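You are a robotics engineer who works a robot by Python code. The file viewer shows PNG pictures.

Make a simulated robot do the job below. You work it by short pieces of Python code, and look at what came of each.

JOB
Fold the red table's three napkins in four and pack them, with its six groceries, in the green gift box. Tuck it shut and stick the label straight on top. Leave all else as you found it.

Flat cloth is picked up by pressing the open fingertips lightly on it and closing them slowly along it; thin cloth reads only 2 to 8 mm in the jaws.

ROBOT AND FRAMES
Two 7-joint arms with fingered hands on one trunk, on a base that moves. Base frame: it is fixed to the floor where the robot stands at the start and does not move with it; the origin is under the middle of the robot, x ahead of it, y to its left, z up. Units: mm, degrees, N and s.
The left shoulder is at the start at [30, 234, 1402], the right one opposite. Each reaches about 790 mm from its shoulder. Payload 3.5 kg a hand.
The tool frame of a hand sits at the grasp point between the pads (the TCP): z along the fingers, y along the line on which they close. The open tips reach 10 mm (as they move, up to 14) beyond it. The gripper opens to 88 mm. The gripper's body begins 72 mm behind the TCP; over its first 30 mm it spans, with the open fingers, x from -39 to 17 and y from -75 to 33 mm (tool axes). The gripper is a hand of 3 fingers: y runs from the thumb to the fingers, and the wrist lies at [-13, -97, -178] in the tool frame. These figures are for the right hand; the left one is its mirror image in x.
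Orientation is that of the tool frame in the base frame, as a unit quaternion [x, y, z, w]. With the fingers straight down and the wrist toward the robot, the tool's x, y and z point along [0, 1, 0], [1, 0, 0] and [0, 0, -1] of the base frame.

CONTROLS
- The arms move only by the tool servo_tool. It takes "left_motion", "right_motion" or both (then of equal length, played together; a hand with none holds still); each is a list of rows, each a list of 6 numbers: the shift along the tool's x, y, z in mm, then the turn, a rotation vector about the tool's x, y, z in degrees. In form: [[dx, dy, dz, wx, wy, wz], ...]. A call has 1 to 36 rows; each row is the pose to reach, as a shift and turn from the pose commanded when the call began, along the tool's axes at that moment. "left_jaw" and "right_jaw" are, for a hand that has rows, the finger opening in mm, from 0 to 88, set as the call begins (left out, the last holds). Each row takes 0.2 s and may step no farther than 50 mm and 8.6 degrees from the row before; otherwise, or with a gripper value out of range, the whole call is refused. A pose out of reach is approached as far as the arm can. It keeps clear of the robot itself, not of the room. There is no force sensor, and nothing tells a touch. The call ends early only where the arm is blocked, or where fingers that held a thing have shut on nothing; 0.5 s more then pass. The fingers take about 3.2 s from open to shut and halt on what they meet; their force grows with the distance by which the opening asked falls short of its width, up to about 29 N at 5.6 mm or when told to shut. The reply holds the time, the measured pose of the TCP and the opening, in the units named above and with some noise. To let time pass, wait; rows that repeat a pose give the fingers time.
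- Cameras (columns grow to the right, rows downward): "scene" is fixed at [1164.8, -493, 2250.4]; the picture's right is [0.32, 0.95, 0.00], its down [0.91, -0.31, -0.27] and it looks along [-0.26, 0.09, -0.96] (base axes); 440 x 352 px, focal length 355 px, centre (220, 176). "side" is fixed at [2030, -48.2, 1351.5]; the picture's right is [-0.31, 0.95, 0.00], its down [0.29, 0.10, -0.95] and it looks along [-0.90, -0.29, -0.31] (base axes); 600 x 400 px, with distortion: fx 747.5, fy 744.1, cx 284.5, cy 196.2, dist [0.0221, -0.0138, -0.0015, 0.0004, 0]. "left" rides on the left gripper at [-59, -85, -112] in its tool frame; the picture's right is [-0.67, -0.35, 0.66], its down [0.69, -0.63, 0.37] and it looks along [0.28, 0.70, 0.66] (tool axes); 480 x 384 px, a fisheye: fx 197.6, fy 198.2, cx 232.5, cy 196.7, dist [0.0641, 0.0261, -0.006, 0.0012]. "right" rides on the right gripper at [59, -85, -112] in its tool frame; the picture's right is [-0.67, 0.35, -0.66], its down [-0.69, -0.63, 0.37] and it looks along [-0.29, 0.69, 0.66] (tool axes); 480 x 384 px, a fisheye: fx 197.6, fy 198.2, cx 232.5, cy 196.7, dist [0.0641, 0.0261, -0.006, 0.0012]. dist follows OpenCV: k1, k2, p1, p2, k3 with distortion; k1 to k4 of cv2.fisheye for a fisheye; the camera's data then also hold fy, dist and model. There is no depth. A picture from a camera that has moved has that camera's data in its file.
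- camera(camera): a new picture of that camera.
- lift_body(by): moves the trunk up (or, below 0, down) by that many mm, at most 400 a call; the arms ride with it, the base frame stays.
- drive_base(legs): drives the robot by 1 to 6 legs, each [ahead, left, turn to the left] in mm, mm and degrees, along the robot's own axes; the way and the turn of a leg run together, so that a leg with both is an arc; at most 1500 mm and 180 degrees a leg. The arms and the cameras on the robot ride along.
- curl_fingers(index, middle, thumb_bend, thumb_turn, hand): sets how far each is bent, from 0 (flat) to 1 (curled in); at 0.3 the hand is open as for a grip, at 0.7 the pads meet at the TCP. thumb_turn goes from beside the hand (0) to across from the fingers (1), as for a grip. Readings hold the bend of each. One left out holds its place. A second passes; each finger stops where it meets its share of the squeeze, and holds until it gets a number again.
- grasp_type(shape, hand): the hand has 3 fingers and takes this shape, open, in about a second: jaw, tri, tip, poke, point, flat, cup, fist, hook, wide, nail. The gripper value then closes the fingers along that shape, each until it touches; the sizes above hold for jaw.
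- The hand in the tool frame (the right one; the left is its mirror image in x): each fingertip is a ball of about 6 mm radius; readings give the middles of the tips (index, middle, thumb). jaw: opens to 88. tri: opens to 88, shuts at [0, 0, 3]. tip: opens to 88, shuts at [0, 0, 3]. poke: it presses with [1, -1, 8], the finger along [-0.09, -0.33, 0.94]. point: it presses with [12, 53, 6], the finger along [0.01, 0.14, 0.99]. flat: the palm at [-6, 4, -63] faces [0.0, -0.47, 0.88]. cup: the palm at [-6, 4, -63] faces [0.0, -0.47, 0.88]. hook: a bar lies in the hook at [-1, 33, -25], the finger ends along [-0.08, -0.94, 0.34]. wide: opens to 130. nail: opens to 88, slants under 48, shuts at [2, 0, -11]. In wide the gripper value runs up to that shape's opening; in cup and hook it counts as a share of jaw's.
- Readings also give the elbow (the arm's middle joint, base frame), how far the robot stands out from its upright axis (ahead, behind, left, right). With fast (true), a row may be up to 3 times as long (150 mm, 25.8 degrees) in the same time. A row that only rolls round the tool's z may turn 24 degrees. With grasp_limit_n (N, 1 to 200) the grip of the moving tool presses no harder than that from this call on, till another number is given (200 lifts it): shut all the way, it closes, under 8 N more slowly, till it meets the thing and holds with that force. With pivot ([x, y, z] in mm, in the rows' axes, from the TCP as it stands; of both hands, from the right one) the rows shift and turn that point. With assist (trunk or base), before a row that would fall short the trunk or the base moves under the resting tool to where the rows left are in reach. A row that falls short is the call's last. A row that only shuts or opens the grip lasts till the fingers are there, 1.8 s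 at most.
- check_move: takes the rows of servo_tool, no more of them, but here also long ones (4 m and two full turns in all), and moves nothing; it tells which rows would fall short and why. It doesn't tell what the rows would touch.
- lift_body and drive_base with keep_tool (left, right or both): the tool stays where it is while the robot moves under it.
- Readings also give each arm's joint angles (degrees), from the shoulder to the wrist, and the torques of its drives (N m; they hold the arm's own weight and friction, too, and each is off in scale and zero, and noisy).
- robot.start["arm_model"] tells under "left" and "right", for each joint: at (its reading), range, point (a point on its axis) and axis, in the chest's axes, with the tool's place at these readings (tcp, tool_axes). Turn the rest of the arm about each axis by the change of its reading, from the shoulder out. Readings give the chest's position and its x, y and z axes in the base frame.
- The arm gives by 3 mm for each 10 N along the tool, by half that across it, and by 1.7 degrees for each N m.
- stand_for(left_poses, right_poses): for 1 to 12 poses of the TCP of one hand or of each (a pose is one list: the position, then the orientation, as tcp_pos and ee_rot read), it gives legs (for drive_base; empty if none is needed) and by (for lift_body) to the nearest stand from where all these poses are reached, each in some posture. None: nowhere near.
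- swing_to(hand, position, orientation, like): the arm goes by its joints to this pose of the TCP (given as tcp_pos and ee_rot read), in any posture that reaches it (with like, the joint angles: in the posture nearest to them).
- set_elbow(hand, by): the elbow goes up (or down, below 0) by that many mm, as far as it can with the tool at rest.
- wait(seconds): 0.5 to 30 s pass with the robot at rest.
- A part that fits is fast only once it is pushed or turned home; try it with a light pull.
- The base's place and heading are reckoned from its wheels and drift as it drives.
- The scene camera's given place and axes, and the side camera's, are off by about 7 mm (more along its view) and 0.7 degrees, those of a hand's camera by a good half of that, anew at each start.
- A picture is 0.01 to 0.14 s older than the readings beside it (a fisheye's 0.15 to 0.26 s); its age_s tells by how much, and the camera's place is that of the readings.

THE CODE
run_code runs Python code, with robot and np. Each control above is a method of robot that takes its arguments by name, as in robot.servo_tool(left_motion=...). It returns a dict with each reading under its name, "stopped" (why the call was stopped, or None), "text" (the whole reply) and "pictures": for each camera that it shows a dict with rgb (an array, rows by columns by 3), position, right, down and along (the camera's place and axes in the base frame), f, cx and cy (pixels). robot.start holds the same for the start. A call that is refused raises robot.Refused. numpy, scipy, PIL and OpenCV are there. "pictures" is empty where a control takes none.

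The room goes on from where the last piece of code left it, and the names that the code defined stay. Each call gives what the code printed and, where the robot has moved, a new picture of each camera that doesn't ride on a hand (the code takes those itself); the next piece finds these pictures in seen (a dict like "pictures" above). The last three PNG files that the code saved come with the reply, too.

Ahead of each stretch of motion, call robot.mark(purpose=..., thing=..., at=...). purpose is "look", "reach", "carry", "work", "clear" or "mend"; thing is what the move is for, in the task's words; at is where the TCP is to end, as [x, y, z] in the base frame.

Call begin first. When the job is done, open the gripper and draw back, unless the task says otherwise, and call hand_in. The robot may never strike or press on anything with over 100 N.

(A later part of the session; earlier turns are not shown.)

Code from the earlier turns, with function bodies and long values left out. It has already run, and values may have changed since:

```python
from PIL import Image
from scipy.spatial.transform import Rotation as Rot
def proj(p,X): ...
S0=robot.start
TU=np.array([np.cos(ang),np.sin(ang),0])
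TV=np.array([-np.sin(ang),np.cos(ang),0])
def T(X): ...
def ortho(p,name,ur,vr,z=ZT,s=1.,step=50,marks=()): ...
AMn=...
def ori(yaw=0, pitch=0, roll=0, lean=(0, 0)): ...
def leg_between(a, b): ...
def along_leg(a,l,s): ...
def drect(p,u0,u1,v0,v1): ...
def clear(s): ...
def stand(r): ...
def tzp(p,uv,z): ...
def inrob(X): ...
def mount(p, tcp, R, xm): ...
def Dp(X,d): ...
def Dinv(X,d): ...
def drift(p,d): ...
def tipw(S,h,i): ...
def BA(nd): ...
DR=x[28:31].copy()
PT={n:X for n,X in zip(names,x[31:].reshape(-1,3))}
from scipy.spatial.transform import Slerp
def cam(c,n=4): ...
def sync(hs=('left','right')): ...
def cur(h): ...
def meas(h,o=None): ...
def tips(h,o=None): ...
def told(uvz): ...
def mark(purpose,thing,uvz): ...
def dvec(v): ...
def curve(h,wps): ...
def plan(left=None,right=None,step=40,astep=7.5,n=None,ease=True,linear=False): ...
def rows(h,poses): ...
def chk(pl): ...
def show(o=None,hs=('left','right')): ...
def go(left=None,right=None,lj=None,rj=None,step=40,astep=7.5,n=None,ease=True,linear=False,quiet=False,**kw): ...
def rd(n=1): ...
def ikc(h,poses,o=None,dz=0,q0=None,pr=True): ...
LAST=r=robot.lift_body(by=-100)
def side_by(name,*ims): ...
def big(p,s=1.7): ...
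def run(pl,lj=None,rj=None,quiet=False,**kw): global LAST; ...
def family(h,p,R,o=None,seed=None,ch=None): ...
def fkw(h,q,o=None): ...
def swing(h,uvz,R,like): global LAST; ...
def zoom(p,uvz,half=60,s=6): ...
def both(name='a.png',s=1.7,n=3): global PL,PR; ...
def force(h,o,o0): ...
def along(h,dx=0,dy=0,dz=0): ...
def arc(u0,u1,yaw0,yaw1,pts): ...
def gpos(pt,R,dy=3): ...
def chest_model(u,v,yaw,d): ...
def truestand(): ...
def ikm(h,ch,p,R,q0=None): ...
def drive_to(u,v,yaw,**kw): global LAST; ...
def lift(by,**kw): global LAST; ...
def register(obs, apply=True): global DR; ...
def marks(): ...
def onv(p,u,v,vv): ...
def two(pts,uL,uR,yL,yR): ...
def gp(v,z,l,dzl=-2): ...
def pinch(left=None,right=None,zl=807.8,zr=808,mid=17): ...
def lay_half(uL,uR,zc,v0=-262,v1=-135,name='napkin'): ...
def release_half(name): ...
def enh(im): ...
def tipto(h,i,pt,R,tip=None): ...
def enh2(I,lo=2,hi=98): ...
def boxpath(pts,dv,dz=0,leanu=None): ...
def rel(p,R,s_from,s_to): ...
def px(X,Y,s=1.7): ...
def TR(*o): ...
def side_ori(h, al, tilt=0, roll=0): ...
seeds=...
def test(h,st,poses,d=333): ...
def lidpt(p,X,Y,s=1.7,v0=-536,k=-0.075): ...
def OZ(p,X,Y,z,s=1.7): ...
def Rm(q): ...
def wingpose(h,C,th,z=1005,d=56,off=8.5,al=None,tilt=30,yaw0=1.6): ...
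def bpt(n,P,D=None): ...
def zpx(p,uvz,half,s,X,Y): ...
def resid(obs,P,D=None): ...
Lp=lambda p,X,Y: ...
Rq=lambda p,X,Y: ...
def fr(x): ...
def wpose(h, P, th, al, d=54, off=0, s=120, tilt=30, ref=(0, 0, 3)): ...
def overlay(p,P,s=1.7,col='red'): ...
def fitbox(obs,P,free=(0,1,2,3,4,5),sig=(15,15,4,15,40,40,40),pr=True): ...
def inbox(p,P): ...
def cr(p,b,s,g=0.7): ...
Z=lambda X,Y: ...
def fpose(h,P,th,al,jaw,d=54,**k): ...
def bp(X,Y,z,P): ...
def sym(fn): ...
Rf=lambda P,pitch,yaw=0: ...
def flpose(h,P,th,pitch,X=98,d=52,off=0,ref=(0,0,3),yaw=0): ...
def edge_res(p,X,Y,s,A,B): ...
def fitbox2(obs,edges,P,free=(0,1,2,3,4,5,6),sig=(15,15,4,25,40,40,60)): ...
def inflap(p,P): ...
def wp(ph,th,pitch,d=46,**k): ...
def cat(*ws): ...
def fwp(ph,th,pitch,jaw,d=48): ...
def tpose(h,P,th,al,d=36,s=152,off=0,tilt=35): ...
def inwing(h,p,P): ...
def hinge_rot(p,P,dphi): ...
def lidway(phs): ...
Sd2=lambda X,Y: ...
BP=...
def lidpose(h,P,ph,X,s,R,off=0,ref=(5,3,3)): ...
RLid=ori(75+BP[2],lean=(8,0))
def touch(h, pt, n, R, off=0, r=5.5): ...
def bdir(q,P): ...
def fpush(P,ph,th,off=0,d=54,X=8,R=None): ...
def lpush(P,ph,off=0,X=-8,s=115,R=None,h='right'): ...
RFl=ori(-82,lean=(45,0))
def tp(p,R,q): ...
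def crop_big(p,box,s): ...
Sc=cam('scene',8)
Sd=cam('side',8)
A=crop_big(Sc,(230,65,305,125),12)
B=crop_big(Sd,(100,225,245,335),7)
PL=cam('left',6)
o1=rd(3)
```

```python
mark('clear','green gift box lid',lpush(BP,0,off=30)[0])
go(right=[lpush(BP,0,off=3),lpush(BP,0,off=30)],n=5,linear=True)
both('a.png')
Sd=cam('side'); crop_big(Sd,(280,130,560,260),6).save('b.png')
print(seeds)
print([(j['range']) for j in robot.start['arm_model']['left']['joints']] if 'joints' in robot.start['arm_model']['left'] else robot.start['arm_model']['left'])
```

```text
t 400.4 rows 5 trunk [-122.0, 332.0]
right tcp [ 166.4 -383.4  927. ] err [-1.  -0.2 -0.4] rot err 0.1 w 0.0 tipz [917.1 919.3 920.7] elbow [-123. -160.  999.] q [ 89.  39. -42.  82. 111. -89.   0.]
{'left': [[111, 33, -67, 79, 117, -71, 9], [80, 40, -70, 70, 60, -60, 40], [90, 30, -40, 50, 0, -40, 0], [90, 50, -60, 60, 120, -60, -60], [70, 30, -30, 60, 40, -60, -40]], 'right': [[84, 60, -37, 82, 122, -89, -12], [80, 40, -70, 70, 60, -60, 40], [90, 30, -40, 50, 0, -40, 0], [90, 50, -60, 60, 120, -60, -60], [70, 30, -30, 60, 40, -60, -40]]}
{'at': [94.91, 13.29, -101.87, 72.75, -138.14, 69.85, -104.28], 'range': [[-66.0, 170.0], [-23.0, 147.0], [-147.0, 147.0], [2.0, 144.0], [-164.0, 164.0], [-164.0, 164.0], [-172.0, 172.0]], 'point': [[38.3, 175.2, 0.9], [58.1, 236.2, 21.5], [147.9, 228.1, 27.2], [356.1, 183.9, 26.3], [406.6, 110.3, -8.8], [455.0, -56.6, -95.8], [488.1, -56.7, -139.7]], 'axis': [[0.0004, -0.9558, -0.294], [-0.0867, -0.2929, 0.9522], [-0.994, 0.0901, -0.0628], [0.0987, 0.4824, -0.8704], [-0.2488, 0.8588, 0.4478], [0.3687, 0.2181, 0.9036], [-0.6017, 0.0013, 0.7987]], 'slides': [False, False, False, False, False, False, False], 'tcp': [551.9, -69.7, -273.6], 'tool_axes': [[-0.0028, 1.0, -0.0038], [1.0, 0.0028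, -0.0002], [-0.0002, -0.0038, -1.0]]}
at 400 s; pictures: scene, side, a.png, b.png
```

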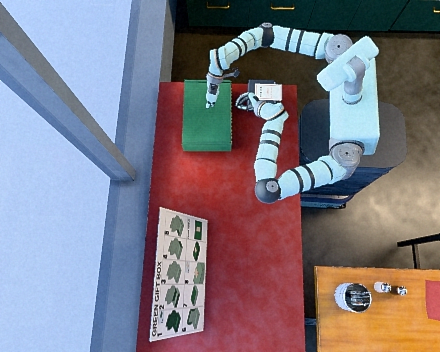

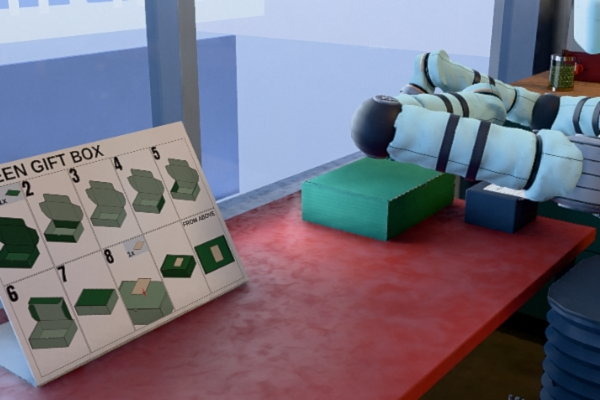

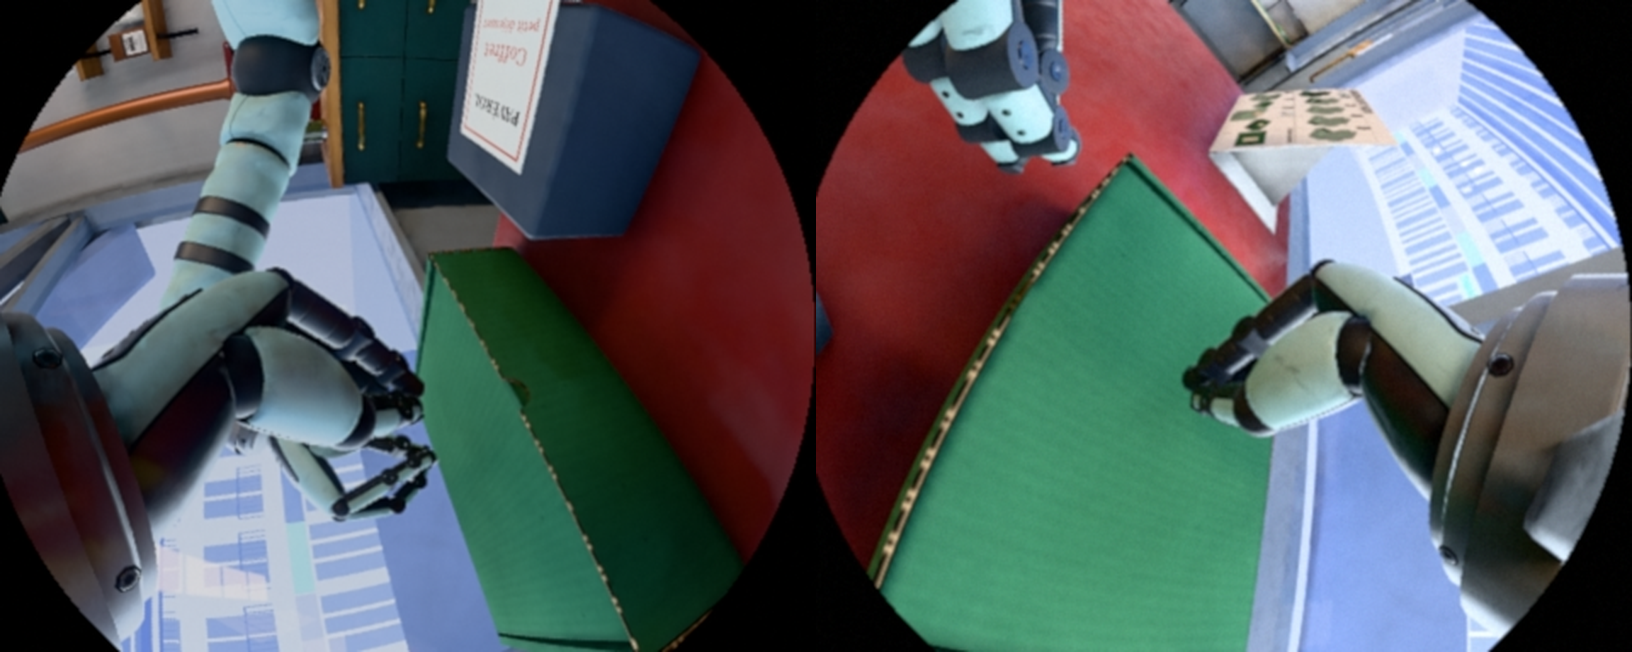

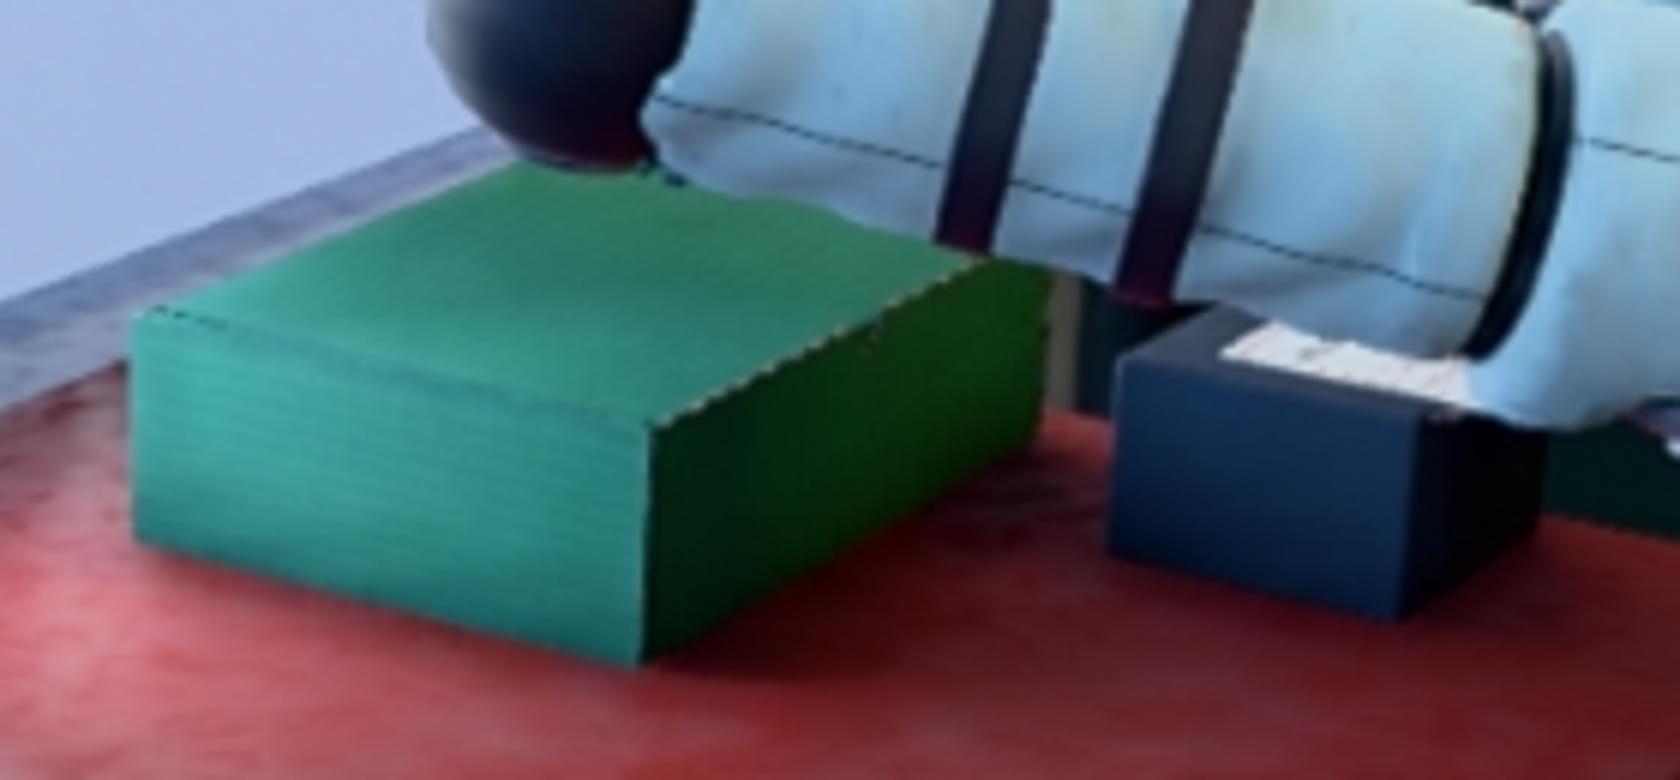

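```python
B_=np.stack([TU,TV,np.array([0,0,1.])],1)
def flat_ori(al,up=True,tilt=0,th=0,yaw=0):
    # level pinch; al: fingers turned from -v toward +u; up: palm up (thumb above); tilt: fingers tip down; th: label tilt about u (far end down)
    a=np.radians(al); z=np.array([np.sin(a),-np.cos(a),0]); y=np.array([0,0,-1. if up else 1.]); x=np.cross(y,z); M=np.stack([x,y,z],1)
    ax=np.cross([0,0,1.],z); M=Rot.from_rotvec(ax*np.radians(tilt)).as_matrix()@M
    M=Rot.from_rotvec([np.radians(th),0,0]).as_matrix()@M
    M=Rot.from_rotvec([0,0,np.radians(yaw)]).as_matrix()@M
    return B_@M
print(np.linalg.det(B_), np.round(dvec(flat_ori(0,True,10,20)[:,2]),2))
rng=np.random.default_rng(0)
def sols(h,ch,p,R,n=25):
    out=[]; rg=AMn[h]['rg']
    for k in range(n):
        q0=np.array([rng.uniform(20,120),rng.uniform(20,70),rng.uniform(-110,-10),rng.uniform(50,120),rng.uniform(-150,150),rng.uniform(-120,120),rng.uniform(-160,160)])
        q,e,el=ikm(h,ch,p,R,q0)
        if e<1: out.append((q,el))
    return out
st=truestand()
for up in (True,False):
  for al in (0,45,80):
    for (dv,d) in [(0,332),(0,200),(250,332),(150,200)]:
        ch=chest_model(st[0],st[1]+dv,st[2],d)
        a=sols('right',ch,(77,-95,876),flat_ori(al,up,5),8); b=sols('right',ch,(175,-356,920),flat_ori(al,up,5,20),8)
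        qc=np.array(LAST['right_joint angles'])
        f=lambda s:(len(s),np.round(min(s,key=lambda r:np.abs(r[0]-qc).sum())[0]).astype(int).tolist(),np.round(min(s,key=lambda r:np.abs(r[0]-qc).sum())[1]).astype(int).tolist()) if s else 0
        print('up' if up else 'dn',al,dv,d,f(a),f(b))
print(AMn['right']['rg'])
```

```text
0.9999999999999998 [-0.   -0.87 -0.5 ]
up 0 0 332 0 (5, [76, 15, -31, 100, 100, -161, -53], [-23, -143, 910])
up 0 0 200 (5, [21, 39, -70, 141, 19, -119, -64], [-191, 112, 939]) (7, [83, 28, -80, 83, 79, -85, -78], [-67, -115, 1139])
up 0 250 332 (5, [88, 56, -75, 124, 63, -99, -58], [-190, 126, 1024]) 0
up 0 150 200 (5, [75, 45, -101, 120, 40, -93, -39], [-164, 72, 1123]) 0
up 45 0 332 0 (7, [148, 42, -144, 103, 11, 19, -51], [-62, -101, 1260])
up 45 0 200 (5, [82, 63, -133, 141, -14, -59, -55], [-236, -33, 1181]) (8, [65, 37, -57, 83, 94, -65, -153], [-141, -73, 1076])
up 45 250 332 (7, [49, 53, -26, 118, 81, -75, -151], [-233, 218, 896]) 0
up 45 150 200 (7, [103, 49, -143, 115, -28, -38, -25], [-152, 62, 1248]) 0
up 80 0 332 0 (8, [71, 34, -23, 81, 129, -110, -169], [-124, -130, 923])
up 80 0 200 (7, [81, 74, -122, 127, 43, 4, -169], [-269, 7, 1202]) (7, [74, 32, -70, 50, 151, -78, 144], [-102, -99, 1106])
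up 80 250 332 (8, [83, 71, -72, 95, 143, -54, 135], [-250, 177, 1042]) 0
up 80 150 200 (7, [68, 64, -91, 95, 148, -32, 109], [-244, 131, 1143]) 0
dn 0 0 332 (4, [25, 47, -84, 138, -75, -109, 123], [-222, 91, 813]) (4, [89, 39, -88, 115, 13, -122, 145], [-114, -155, 985])
dn 0 0 200 (5, [-16, 19, -41, 103, 17, 71, -62], [-99, 302, 902]) (7, [57, 24, -81, 84, -23, -93, 139], [-88, -54, 1009])
dn 0 250 332 (7, [34, 32, -42, 107, 72, 65, -92], [-154, 277, 788]) (6, [85, 9, -44, 34, 105, 42, -78], [26, 97, 943])
dn 0 150 200 (6, [28, 32, -70, 87, -67, -98, 155], [-152, 221, 932]) (6, [66, -9, 0, 13, 24, 46, -44], [72, 84, 1040])
dn 45 0 332 (8, [-18, -19, 12, 135, 140, -85, -67], [72, 281, 784]) (8, [34, 13, -12, 109, 67, -21, -18], [-70, 24, 762])
dn 45 0 200 (7, [-17, 4, -2, 99, 161, -78, -104], [-38, 297, 891]) (7, [44, 32, -58, 75, 51, 38, -6], [-140, -6, 979])
dn 45 250 332 (5, [32, 40, -27, 96, 10, 39, 15], [-195, 282, 812]) 0
dn 45 150 200 (6, [36, 44, -75, 77, 31, 83, -25], [-202, 192, 985]) 0
dn 80 0 332 (6, [36, 78, -66, 122, 10, 77, -4], [-305, 57, 957]) (8, [45, 13, -4, 81, 143, -61, -49], [-66, -34, 792])
dn 80 0 200 (5, [24, 51, -64, 84, -13, 93, 3], [-236, 101, 983]) 0
dn 80 250 332 (6, [47, 14, 13, 64, 160, -101, -56], [-74, 210, 798]) 0
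dn 80 150 200 (8, [36, 5, 26, 40, 161, -133, -58], [-47, 172, 929]) 0
[[ -66.  170.]
 [ -23.  147.]
 [-147.  147.]
 [   2.  144.]
 [-164.  164.]
 [-164.  164.]
 [-172.  172.]]
at 400 s; pictures: none, as the robot has not moved
```

```python
qcR=np.array(LAST['right_joint angles']); qcL=np.array(LAST['left_joint angles'])
res_=[]
pinR=[ori(-80,lean=(20,-20)),ori(-70,lean=(25,-10))]
for al in (0,15,30):
 for yw in (-2,-15,-28):
  for du in (0,-60,60):
   for dv in (0,50,100):
    for d in (250,332):
        ch=chest_model(st[0]+du,st[1]+dv,yw,d)
        Ra=flat_ori(al,True,5); 
        q2,e2,el2=ikm('right',ch,(175,-356,920),flat_ori(al,True,5,20),[83,28,-80,83,79,-85,-78])
        if e2>1: continue
        q3,e3,el3=ikm('left',ch,(175,-448,893),pinR[0],[90,40,-60,80,100,-80,0])
        if e3>1: continue
        pp=np.array([77,-93,876.])-dvec(Ra[:,2])*35
        q1,e1,el1=ikm('right',ch,pp,Ra,[75,45,-101,120,40,-93,-39])
        if e1>1: continue
        wr=tp(pp,Ra,[-13,-97,-178]); c=T(Dp(ch[0],DR)); a=np.radians(yw); ah=np.array([np.sin(a),-np.cos(a)]); lf=np.array([np.cos(a),np.sin(a)]); rw=wr[:2]-np.array([st[0]+du,st[1]+dv])
        res_.append((al,yw,du,dv,d,np.round(q1).astype(int).tolist(),np.round(q2).astype(int).tolist(),np.round(q3).astype(int).tolist(),int(rw@ah),int(rw@lf)))
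for r_ in res_: print(r_)
print({k:LAST[k] for k in LAST if 'stand' in k or 'axis' in k})
```

```text
(0, -15, 0, 50, 250, [111, 19, -124, 141, 59, -110, 5], [96, 6, -73, 54, 84, -82, -100], [67, 35, -36, 49, 117, -53, -60], 201, -77)
(0, -15, -60, 0, 250, [46, 18, -86, 140, 58, -161, -29], [97, 2, -75, 62, 84, -89, -86], [56, 51, -39, 74, 117, -47, -52], 138, -32)
(0, -15, -60, 50, 250, [71, 21, -92, 135, 64, -141, -22], [100, -7, -72, 36, 84, -80, -105], [63, 42, -35, 53, 123, -57, -62], 186, -19)
(0, -15, -60, 100, 332, [92, 23, -81, 139, 91, -150, -10], [119, -12, -63, 16, 90, -84, -116], [77, 48, -33, 52, 124, -65, -53], 234, -6)
(0, -28, 0, 0, 250, [89, 21, -108, 141, 56, -123, -19], [99, -7, -72, 51, 83, -82, -103], [46, 66, -39, 87, 111, -33, -43], 170, -53)
(0, -28, -60, 0, 250, [69, 12, -95, 134, 59, -140, -29], [109, -20, -82, 32, 96, -73, -108], [38, 72, -33, 88, 125, -35, -55], 141, 0)
(0, -28, 60, 50, 250, [83, 39, -101, 138, 41, -100, -46], [100, -10, -69, 30, 86, -74, -124], [57, 52, -39, 66, 112, -41, -48], 242, -83)
(15, -15, -60, 50, 250, [79, 32, -100, 141, 44, -111, -42], [95, 2, -69, 49, 86, -73, -119], [63, 42, -35, 53, 123, -57, -62], 203, -70)
(15, -28, 0, 50, 250, [87, 37, -104, 137, 34, -85, -57], [101, -16, -63, 20, 92, -67, -147], [51, 59, -36, 70, 120, -43, -54], 242, -75)
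(15, -28, -60, 0, 250, [80, 23, -102, 140, 43, -110, -47], [98, -12, -68, 46, 85, -73, -121], [38, 72, -33, 88, 125, -35, -55], 170, -46)
(15, -28, 60, 50, 250, [89, 50, -108, 139, 25, -71, -63], [96, -3, -66, 38, 92, -70, -142], [57, 52, -39, 66, 112, -41, -48], 270, -128)
(30, -15, -60, 50, 250, [126, 14, -141, 141, 19, -83, -2], [91, 7, -66, 51, 94, -67, -141], [63, 42, -35, 53, 123, -57, -62], 233, -114)
(30, -28, -60, 0, 250, [110, 22, -124, 141, 22, -79, -36], [94, -7, -66, 48, 94, -68, -144], [38, 72, -33, 88, 125, -35, -55], 208, -82)
(30, -28, 60, 50, 250, [95, 57, -115, 134, 11, -42, -77], [94, -2, -61, 32, 104, -70, -168], [57, 52, -39, 66, 112, -41, -48], 309, -164)
{'stands out': [640.0, 250.0, 430.0, 400.0]}
at 400 s; pictures: none, as the robot has not moved
```

```python
ch0=chest_model(st[0],st[1],st[2],332)
for al in (0,10,20,30):
    Ra=flat_ori(al,True,3)
    pr_=plan(right=[((135,-345,960),Slerp([0,1],Rot.from_matrix([RLid,Ra]))(0.5).as_matrix()),((77,-290,945),Ra)])
    print('al',al); chk(pr_); ikc('right',pr_['right'])
    pl_=plan(right=[((77,-290,945),Ra),((175,-356,925),flat_ori(al,True,3,20))]); chk(pl_); ikc('right',pl_['right'])
    for dv in (200,240,280):
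        ch=chest_model(st[0],st[1]+dv,st[2],332); pp=np.array([77,-93,876.])-dvec(Ra[:,2])*35
        q1,e1,el1=ikm('right',ch,pp,Ra,[88,56,-75,124,63,-99,-58]); print('   pick',dv,round(e1),np.round(q1),np.round(el1))
```

```text
al 0
CHECK {'right': 18} every row is in reach
right fingertips at the last pose, as now bent (base frame): [[434.0, -198.0, 944.0], [448.0, -203.0, 941.0], [442.0, -199.0, 949.0]]
right maxerr [0. 0. 0. 0. 0. 0. 0. 0. 0. 0. 0. 0. 0. 0. 0. 0. 0. 0.] q [  88.   56.  -60.  138.   84. -125.  -46.] elbow [-195. -128. 1018.]
CHECK {'right': 21} right hand would fall short: row 20, 21 (row 20: the arm would meet the other arm; short by 25.0 mm and 3.0 degrees; another posture of the arm reaches the last pose; with assist the robot looks for a place from which the rows are in reach)
right fingertips at the last pose, as now bent (base frame): [[503.0, -294.0, 923.0], [517.0, -298.0, 921.0], [511.0, -297.0, 928.0]]
right maxerr [0. 0. 0. 0. 0. 0. 0. 0. 0. 0. 0. 0. 0. 0. 0. 0. 0. 0. 0. 0. 0.] q [  96.   35.  -58.  103.  100. -123.  -59.] elbow [ -87. -175. 1018.]
   pick 200 0 [  63.   47.  -55.  141.   67. -133.  -51.] [-187.  114.  909.]
   pick 240 0 [  87.   57.  -77.  134.   63. -109.  -48.] [-196.  120. 1020.]
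   pick 280 0 [  87.   56.  -76.  126.   60. -101.  -56.] [-192.  157. 1021.]
al 10
CHECK {'right': 19} every row is in reach
right fingertips at the last pose, as now bent (base frame): [[435.0, -199.0, 944.0], [449.0, -202.0, 941.0], [443.0, -199.0, 949.0]]
right maxerr [0. 0. 0. 0. 0. 0. 0. 0. 0. 0. 0. 0. 0. 0. 0. 0. 0. 0. 0.] q [  78.   59.  -50.  140.   78. -113.  -66.] elbow [-221. -105.  992.]
CHECK {'right': 22} every row is in reach
right fingertips at the last pose, as now bent (base frame): [[503.0, -295.0, 923.0], [518.0, -297.0, 921.0], [511.0, -297.0, 928.0]]
right maxerr [0. 0. 0. 0. 0. 0. 0. 0. 0. 0. 0. 0. 0. 0. 0. 0. 0. 0. 0. 0. 0. 0.] q [  91.   38.  -53.  107.   96. -115.  -73.] elbow [-110. -167. 1001.]
   pick 200 3 [  25.  -16.   -9.  141.   28. -123. -147.] [ 69. 285. 756.]
   pick 240 0 [ 84.  65. -75. 137.  55. -92. -64.] [-229.  146. 1026.]
   pick 280 0 [ 84.  63. -74. 128.  54. -85. -71.] [-222.  181. 1026.]
al 20
CHECK {'right': 20} every row is in reach
right fingertips at the last pose, as now bent (base frame): [[435.0, -200.0, 944.0], [450.0, -200.0, 941.0], [443.0, -199.0, 949.0]]
right maxerr [0. 0. 0. 0. 0. 0. 0. 0. 0. 0. 0. 0. 0. 0. 0. 0. 0. 0. 0. 0.] q [  69.   62.  -40.  140.   76. -101.  -86.] elbow [-242.  -79.  970.]
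CHECK {'right': 23} every row is in reach
right fingertips at the last pose, as now bent (base frame): [[504.0, -296.0, 923.0], [519.0, -296.0, 922.0], [511.0, -296.0, 928.0]]
right maxerr [0. 0. 0. 0. 0. 0. 0. 0. 0. 0. 0. 0. 0. 0. 0. 0. 0. 0. 0. 0. 0. 0. 0.] q [  86.   40.  -48.  108.   95. -108.  -87.] elbow [-130. -157.  983.]
   pick 200 6 [  28.   -8.   -1.  141.   50. -129. -146.] [ 27. 266. 750.]
   pick 240 0 [ 81.  72. -74. 137.  49. -73. -81.] [-256.  175. 1037.]
   pick 280 0 [ 83.  70. -74. 128.  51. -68. -87.] [-247.  204. 1037.]
al 30
CHECK {'right': 21} every row is in reach
right fingertips at the last pose, as now bent (base frame): [[436.0, -201.0, 944.0], [450.0, -199.0, 941.0], [443.0, -198.0, 949.0]]
right maxerr [0. 0. 0. 0. 0. 0. 0. 0. 0. 0. 0. 0. 0. 0. 0. 0. 0. 0. 0. 0. 0.] q [  60.   62.  -30.  138.   79.  -92. -106.] elbow [-254.  -56.  947.]
CHECK {'right': 24} every row is in reach
right fingertips at the last pose, as now bent (base frame): [[504.0, -297.0, 922.0], [519.0, -294.0, 922.0], [511.0, -296.0, 928.0]]
right maxerr [0. 0. 0. 0. 0. 0. 0. 0. 0. 0. 0. 0. 0. 0. 0. 0. 0. 0. 0. 0. 0. 0. 0. 0.] q [  81.   42.  -42.  108.   96. -102. -103.] elbow [-145. -147.  965.]
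   pick 200 0 [  37.   55.  -23.  141.   64.  -87. -119.] [-250.  218.  875.]
   pick 240 0 [ 80.  78. -75. 134.  48. -55. -98.] [-274.  199. 1052.]
   pick 280 0 [  83.   75.  -75.  126.   52.  -50. -105.] [-263.  223. 1050.]
at 400 s; pictures: scene, side
```

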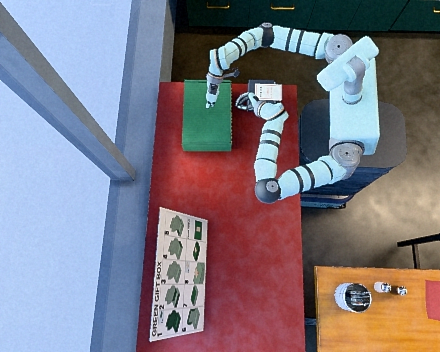

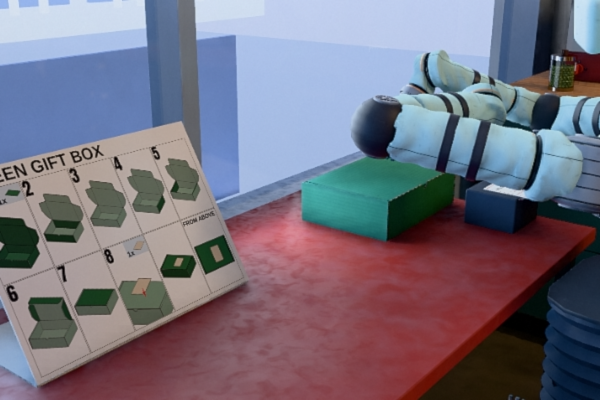

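```python
Sc=cam('scene',6)
I=ortho(Sc,None,(-600,1000),(-100,1000),z=0,s=0.7,step=100); 
from PIL import ImageEnhance
I2=I.point(lambda x:int(255*(x/255)**0.55)); 
side_by('a.png',I2,Image.fromarray(robot.start['pictures']['scene']['rgb']).resize((1320,1056),Image.BICUBIC).point(lambda x:int(255*(x/255)**0.6)))
print(T(np.zeros(3)), st)
for nm,Rp in [('A',ori(-80,lean=(20,-20))),('B',ori(-75,lean=(20,-10))),('C',ori(-70,lean=(25,-25)))]:
    pp=(178,-450,893)
    print(nm,'wrist',np.round(tp(pp,Rp,[13,-97,-178])),'cam',np.round(tp(pp,Rp,[-59,-85,-112])))
    pl_=plan(left=[((290,-370,960),Rp),(pp,Rp)]); chk(pl_); ikc('left',pl_['left'])
Rq_=flat_ori(10,True,3,20); pq=(175,-356,922)
print('right wrist',np.round(tp(pq,Rq_,[-13,-97,-178])),'cam',np.round(tp(pq,Rq_,[59,-85,-112])))
```

```text
[-406.76311973 -263.54270701    0.        ] [217.30618549 235.67607245  -2.10917529]
A wrist [ 329. -392. 1016.] cam [ 280. -348.  943.]
CHECK {'left': 10} every row is in reach
left fingertips at the last pose, as now bent (base frame): [[475.0, -377.0, 892.0], [476.0, -392.0, 894.0], [482.0, -384.0, 891.0]]
left maxerr [0. 0. 0. 0. 0. 0. 0. 0. 0. 0.] q [ 96.  44. -71.  72. 128. -36. -44.] elbow [ 530. -187. 1025.]
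B wrist [ 304. -381. 1037.] cam [ 261. -340.  958.]
CHECK {'left': 10} every row is in reach
left fingertips at the last pose, as now bent (base frame): [[475.0, -378.0, 891.0], [477.0, -393.0, 894.0], [482.0, -383.0, 891.0]]
left maxerr [0. 0. 0. 0. 0. 0. 0. 0. 0. 0.] q [101.  44. -76.  75. 111. -39. -21.] elbow [ 519. -191. 1049.]
C wrist [ 336. -367.  990.] cam [ 270. -333.  925.]
CHECK {'left': 10} every row is in reach
left fingertips at the last pose, as now bent (base frame): [[474.0, -378.0, 893.0], [477.0, -393.0, 895.0], [482.0, -383.0, 890.0]]
left maxerr [0. 0. 0. 0. 0. 0. 0. 0. 0. 0.] q [ 93.  48. -72.  81. 111. -18. -32.] elbow [ 552. -179. 1016.]
right wrist [ 158. -230. 1081.] cam [  98. -297. 1040.]
at 400 s; pictures: scene, side
```

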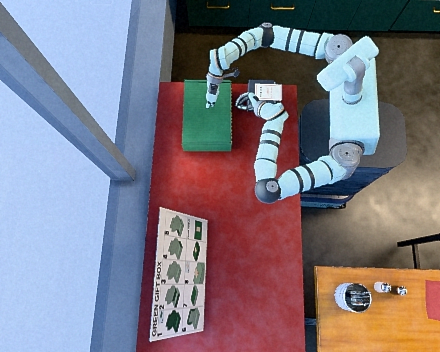

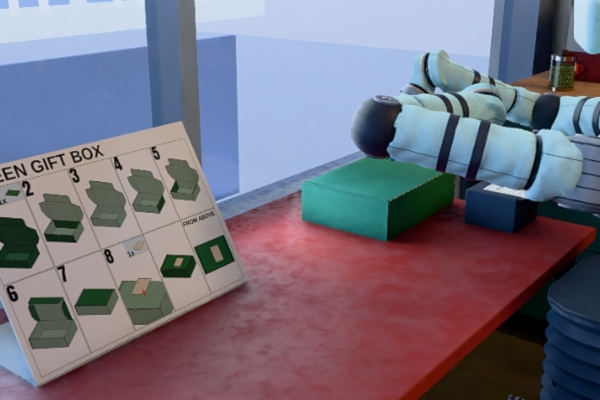

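```python
I2.save('floor1.png')
Image.fromarray(robot.start['pictures']['scene']['rgb']).resize((1100,880),Image.BICUBIC).point(lambda x:int(255*(x/255)**0.6)).save('floor2.png')
```

```text
at 400 s; pictures: floor1.png, floor2.png
```

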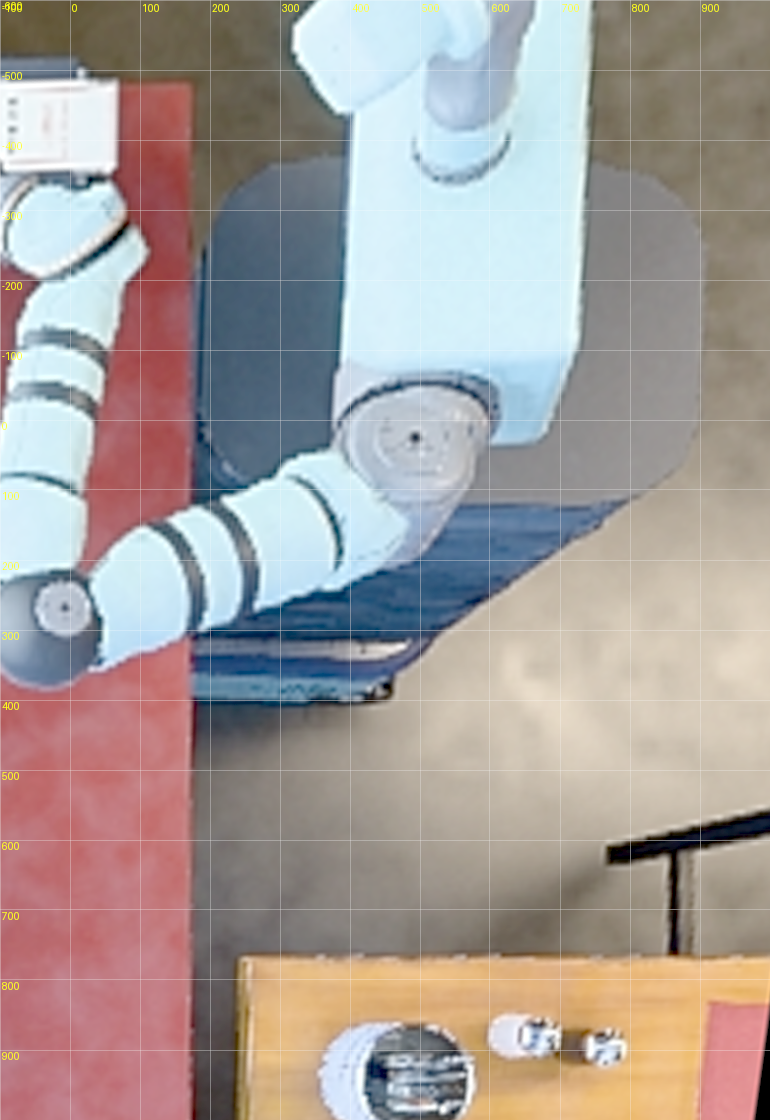

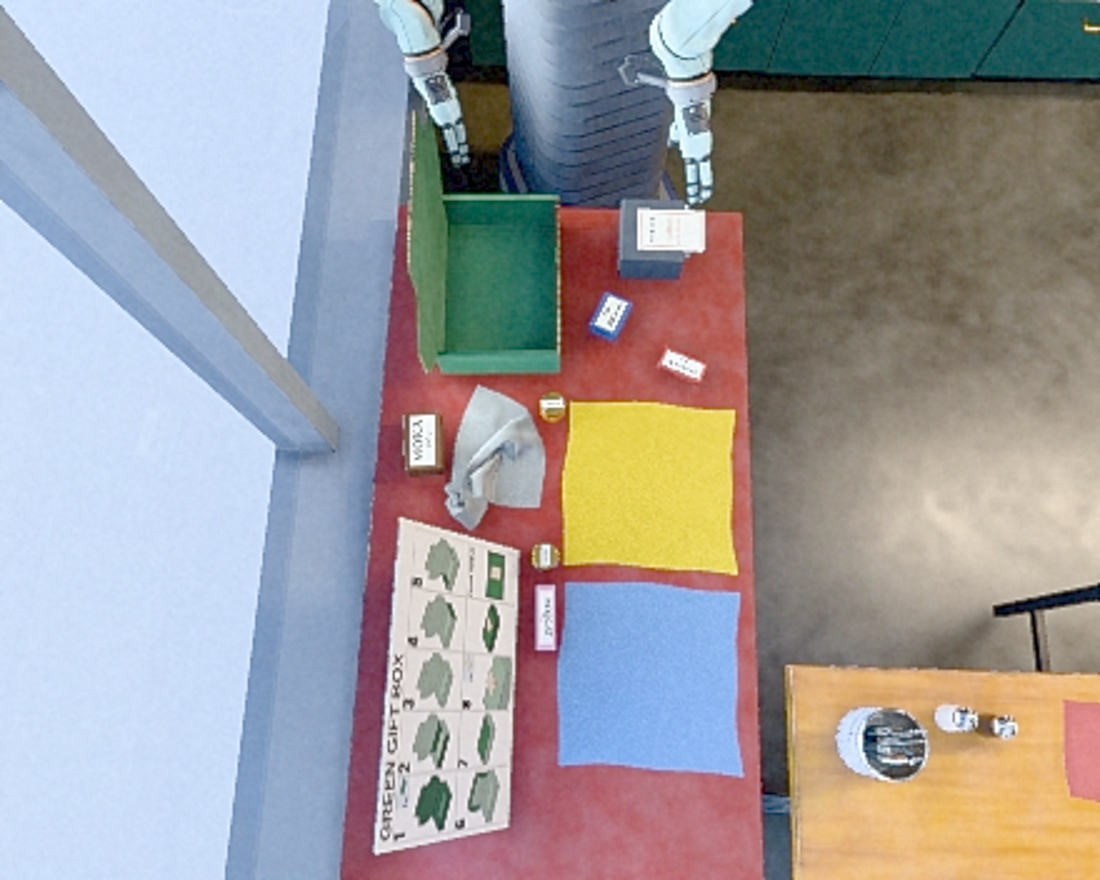

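```python
RP=ori(-80,lean=(20,-20)); RLab=flat_ori(10,True,3)
wl=[((235,-310,975),Slerp([0,1],Rot.from_matrix([RFl,RP]))(0.5).as_matrix()),((300,-385,965),RP)]
wr=[((128,-352,955),Slerp([0,1],Rot.from_matrix([RLid,RLab]))(0.45).as_matrix()),((62,-300,942),RLab)]
pl_=plan(wl,wr); r_=chk(pl_)
if 'every row is in reach' in r_['text']:
    mark('reach','label',(72,-35,942))
    run(pl_,rj=30)
    LAST=r=robot.drive_base(legs=[[-265,0,0]]); print(r['stopped'],{k:v for k,v in r.items() if k not in S0},np.round(truestand(),1)); sync(); show()
    both('lab1.png')
```

```text
CHECK {'left': 19, 'right': 19} every row is in reach
left fingertips at the last pose, as now bent (base frame): [[612.0, -359.0, 964.0], [613.0, -374.0, 966.0], [619.0, -366.0, 963.0]]
right fingertips at the last pose, as now bent (base frame): [[417.0, -203.0, 941.0], [432.0, -206.0, 938.0], [425.0, -203.0, 946.0]]
t 404.7 rows 19 trunk [-122.0, 332.0]
left tcp [ 300.6 -384.4  964.8] err [ 0.6  0.6 -0.2] rot err 0.2 w 0.0 tipz [956.9 959.3 956.3] elbow [ 648. -114. 1060.] q [ 90.  71. -60.  97. 133. -44. -37.]
right tcp [  61.5 -299.9  941.7] err [-0.5  0.1 -0.3] rot err 0.1 w 32.3 tipz [914.6 914.8 957.7] elbow [-236.  -90.  995.] q [  77.   62.  -49.  139.   76. -108.  -71.]
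None {} [222.9 497.7  -2.3]
left tcp [ 309.7 -122.5  966.6] err [0. 0. 0.] rot err 0.0 w 0.0 tipz [958.7 961.2 958.1] elbow [ 657.  145. 1061.] q [ 90.  71. -60.  97. 133. -44. -37.]
right tcp [ 70.6 -36.8 942.5] err [0. 0. 0.] rot err 0.0 w 32.3 tipz [915.4 915.6 958.5] elbow [-227.  173.  995.] q [  77.   62.  -49.  139.   76. -108.  -71.]
at 407 s; pictures: scene, side, lab1.png
```

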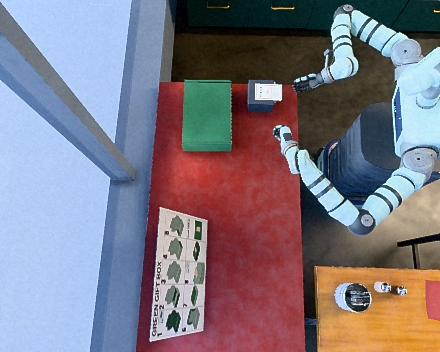

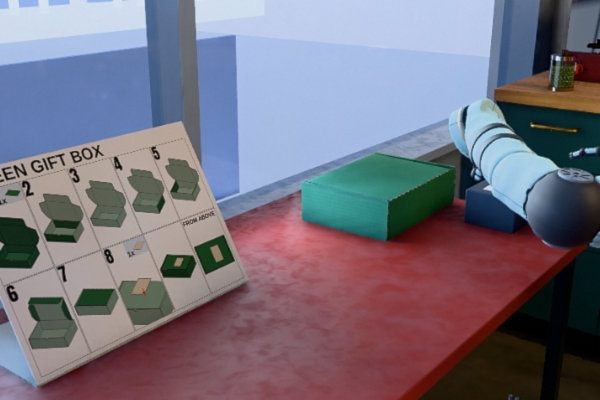

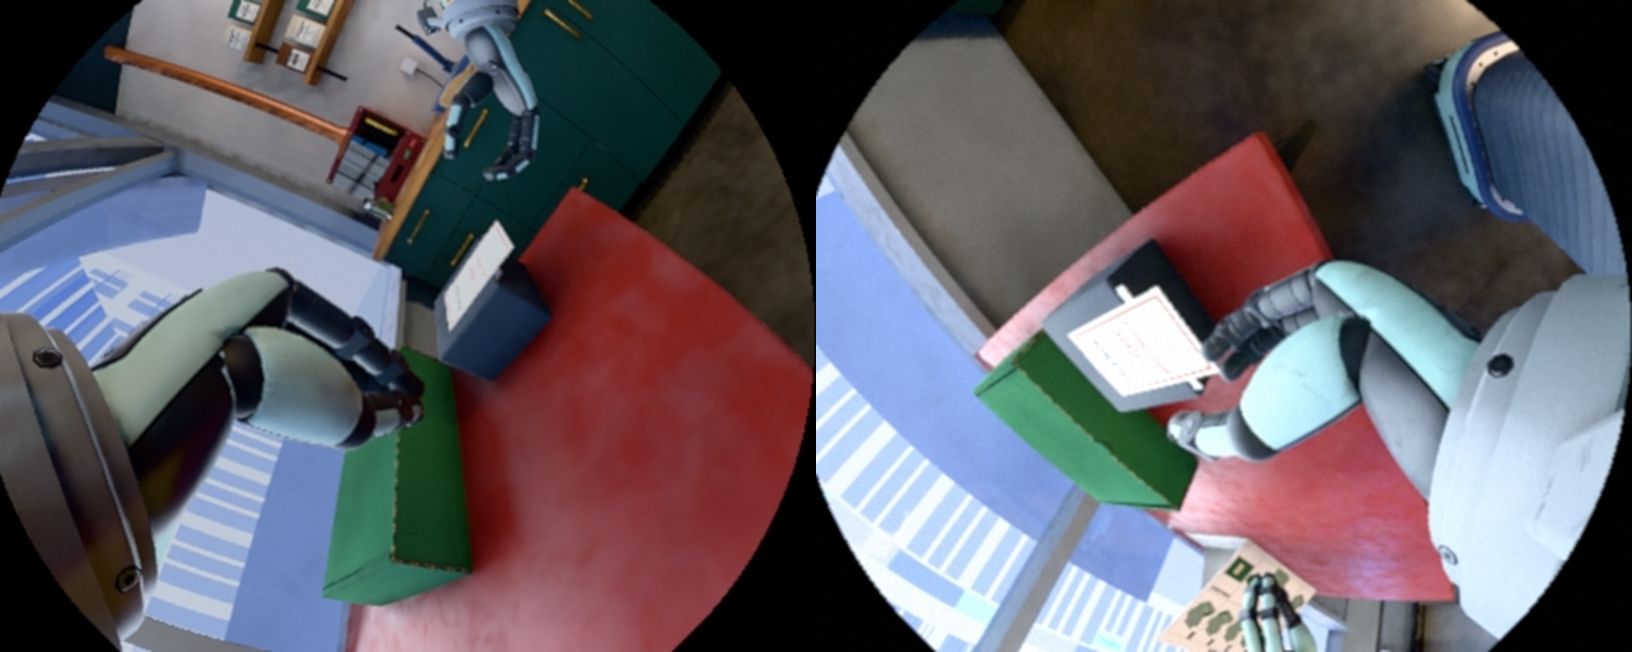

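```python
PL=cam('left',8); PR=cam('right',8)
def crm(p,box,s,pts=(),col='cyan',gam=1):
    from PIL import ImageDraw
    I=crop_big(p,box,s).point(lambda x:int(255*(x/255)**gam)); d=ImageDraw.Draw(I)
    for X in pts:
        q=(proj(p,X)+.5-np.array(box[:2]))*s; d.ellipse([q[0]-3,q[1]-3,q[0]+3,q[1]+3],outline=col)
    return I
Ls=[PT[k] for k in ['L1','L2','L3','L4','D1','D2','TC1']]
bL=(245,95,365,230); bR=(120,125,255,260)
side_by('lab2.png',crm(PL,bL,8,Ls),crm(PR,bR,8,Ls))
```

```text
at 407 s; pictures: none, as the robot has not moved
```

```python
import os
side_by('lab3.png',crm(PL,bL,7,Ls),crm(PR,bR,7,Ls)); print(os.getcwd(), os.path.getsize('lab3.png'))
```

```text
/workdir/runs/start0 585065
at 407 s; pictures: lab3.png
```

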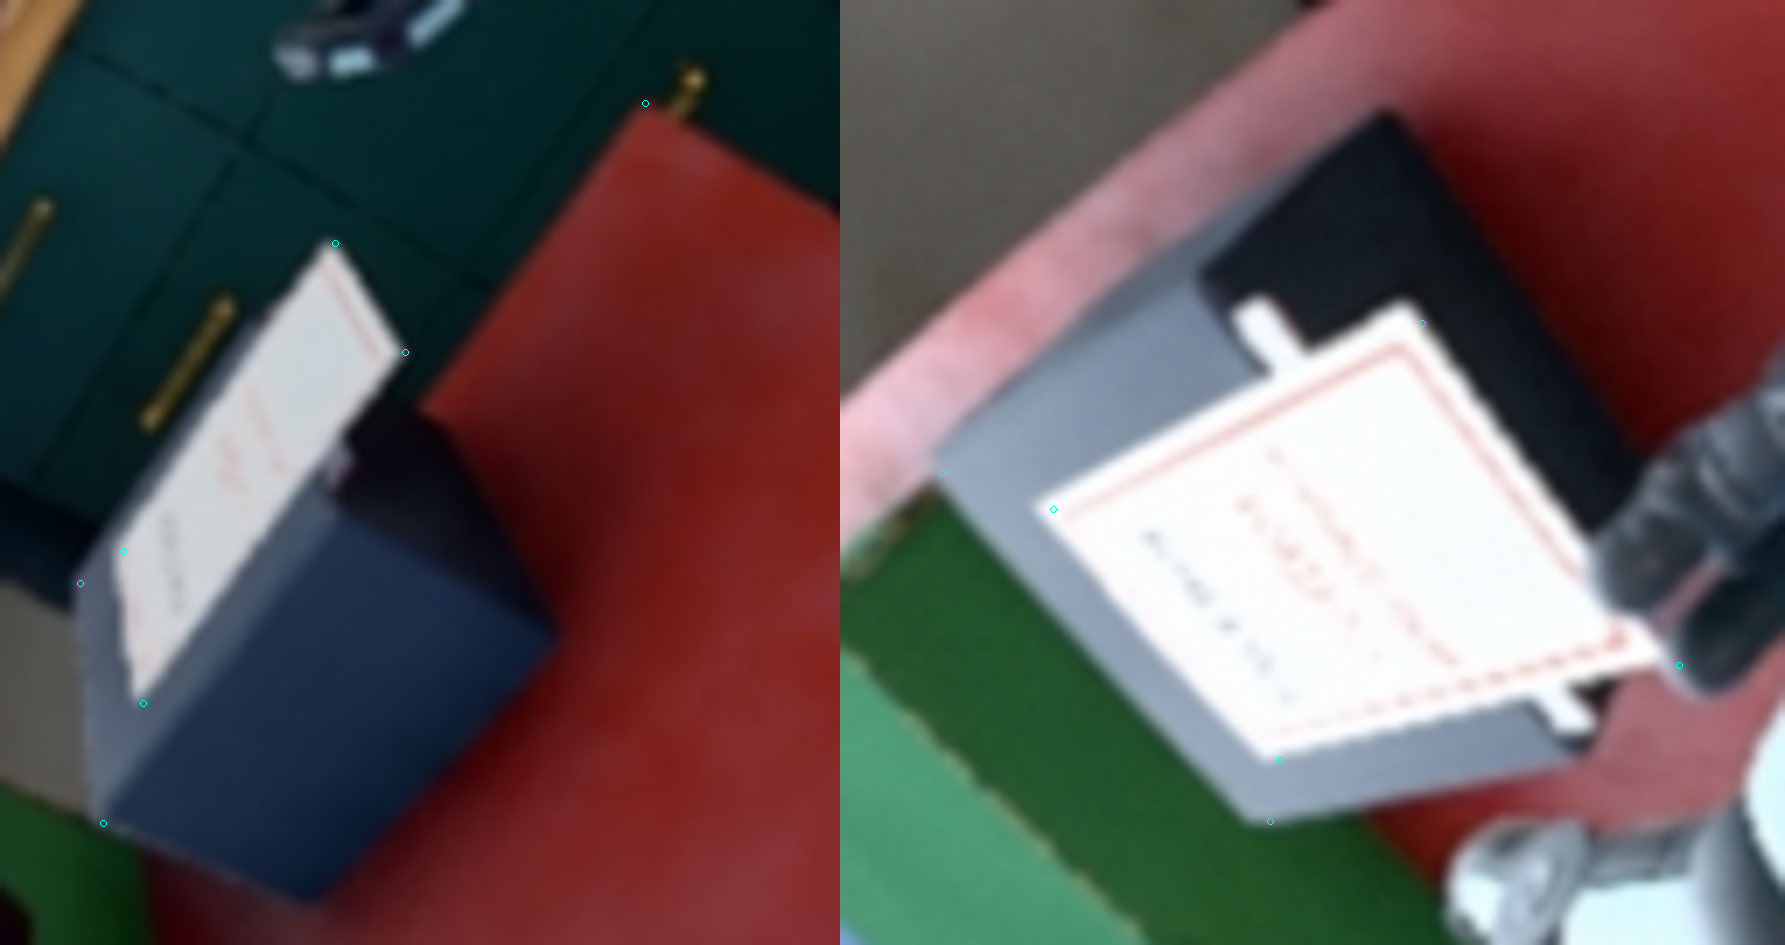

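```python
def cpx(p,box,s,X,Y): return (p,box[0]+X/s,box[1]+Y/s,1)
lab={}
for n,(a,b) in {'L1':((114,548),(192,506)),'L2':((136,704),(428,763)),'L3':((403,352),(826,660)),'L4':((331,239),(565,298)),'bar':((340,465),(745,725)),'D1':((100,818),(418,826))}.items():
    lab[n],e=TR(cpx(PL,bL,7,*a),cpx(PR,bR,7,*b)); print(n,lab[n],e, np.round(T(PT[n]),1) if n in PT else '')
for X,Y in [(418,296),(390,316),(757,720),(725,738)]:
    print(OZ(PR,bR[0]+X/7,bR[1]+Y/7,873,1))
print(tips('right'))
```

```text
L1 [  33.4 -199.   878. ] [0.1, 0.1] [  36.9 -196.8  876. ]
L2 [ 113.1 -199.8  877.1] [0.2, 0.2] [ 114.2 -197.8  875.7]
L3 [113.8 -84.4 875.3] [0.5, 0.5] [116.  -83.4 875.3]
L4 [ 34.4 -82.8 875.5] [0.2, 0.2] [ 39.3 -82.7 875.7]
bar [ 123.9 -111.9  875.7] [0.3, 0.3] 
D1 [ 132.1 -225.3  875.1] [1.1, 1.1] [ 133.7 -224.9  873.2]
[  22.4 -110.6  873. ]
[  22.8 -119.1  873. ]
[ 125.3 -110.7  873. ]
[ 127.9 -121.   873. ]
[[ 65.80505141 -39.42167658 921.39457063]
 [ 79.63370025 -37.22575413 921.55703852]
 [ 71.00539975 -40.23666701 964.45455399]]
at 407 s; pictures: none, as the robot has not moved
```

```python
RLab=flat_ori(10,True,1)
pk=np.array([73.5,-93,875.7])
w=[((71,-44,905),RLab),((71.5,-60,879),RLab),((72.5,-76,876),RLab),(pk,RLab)]
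pl_=plan(right=w,step=18); r_=chk(pl_)
if 'every row is in reach' in r_['text']:
    mark('reach','label',pk)
    run(pl_)
    both('lab4.png'); print(tips('right'))
```

```text
CHECK {'right': 7} every row is in reach
right fingertips at the last pose, as now bent (base frame): [[502.0, -15.0, 854.0], [516.0, -18.0, 854.0], [507.0, -16.0, 897.0]]
t 408.8 rows 7 trunk [-123.0, 332.0]
right tcp [ 73.7 -94.2 875.2] err [ 0.2 -1.2 -0.5] rot err 0.2 w 32.3 tipz [848.2 848.4 891.3] elbow [-215.  176.  947.] q [ 69.  57. -54. 126.  55. -92. -83.]
[[ 69.17268084 -97.48939502 854.1515905 ]
 [ 82.99939121 -95.2858848  854.36751437]
 [ 73.97263887 -96.83404484 897.26076492]]
at 409 s; pictures: scene, side, lab4.png
```

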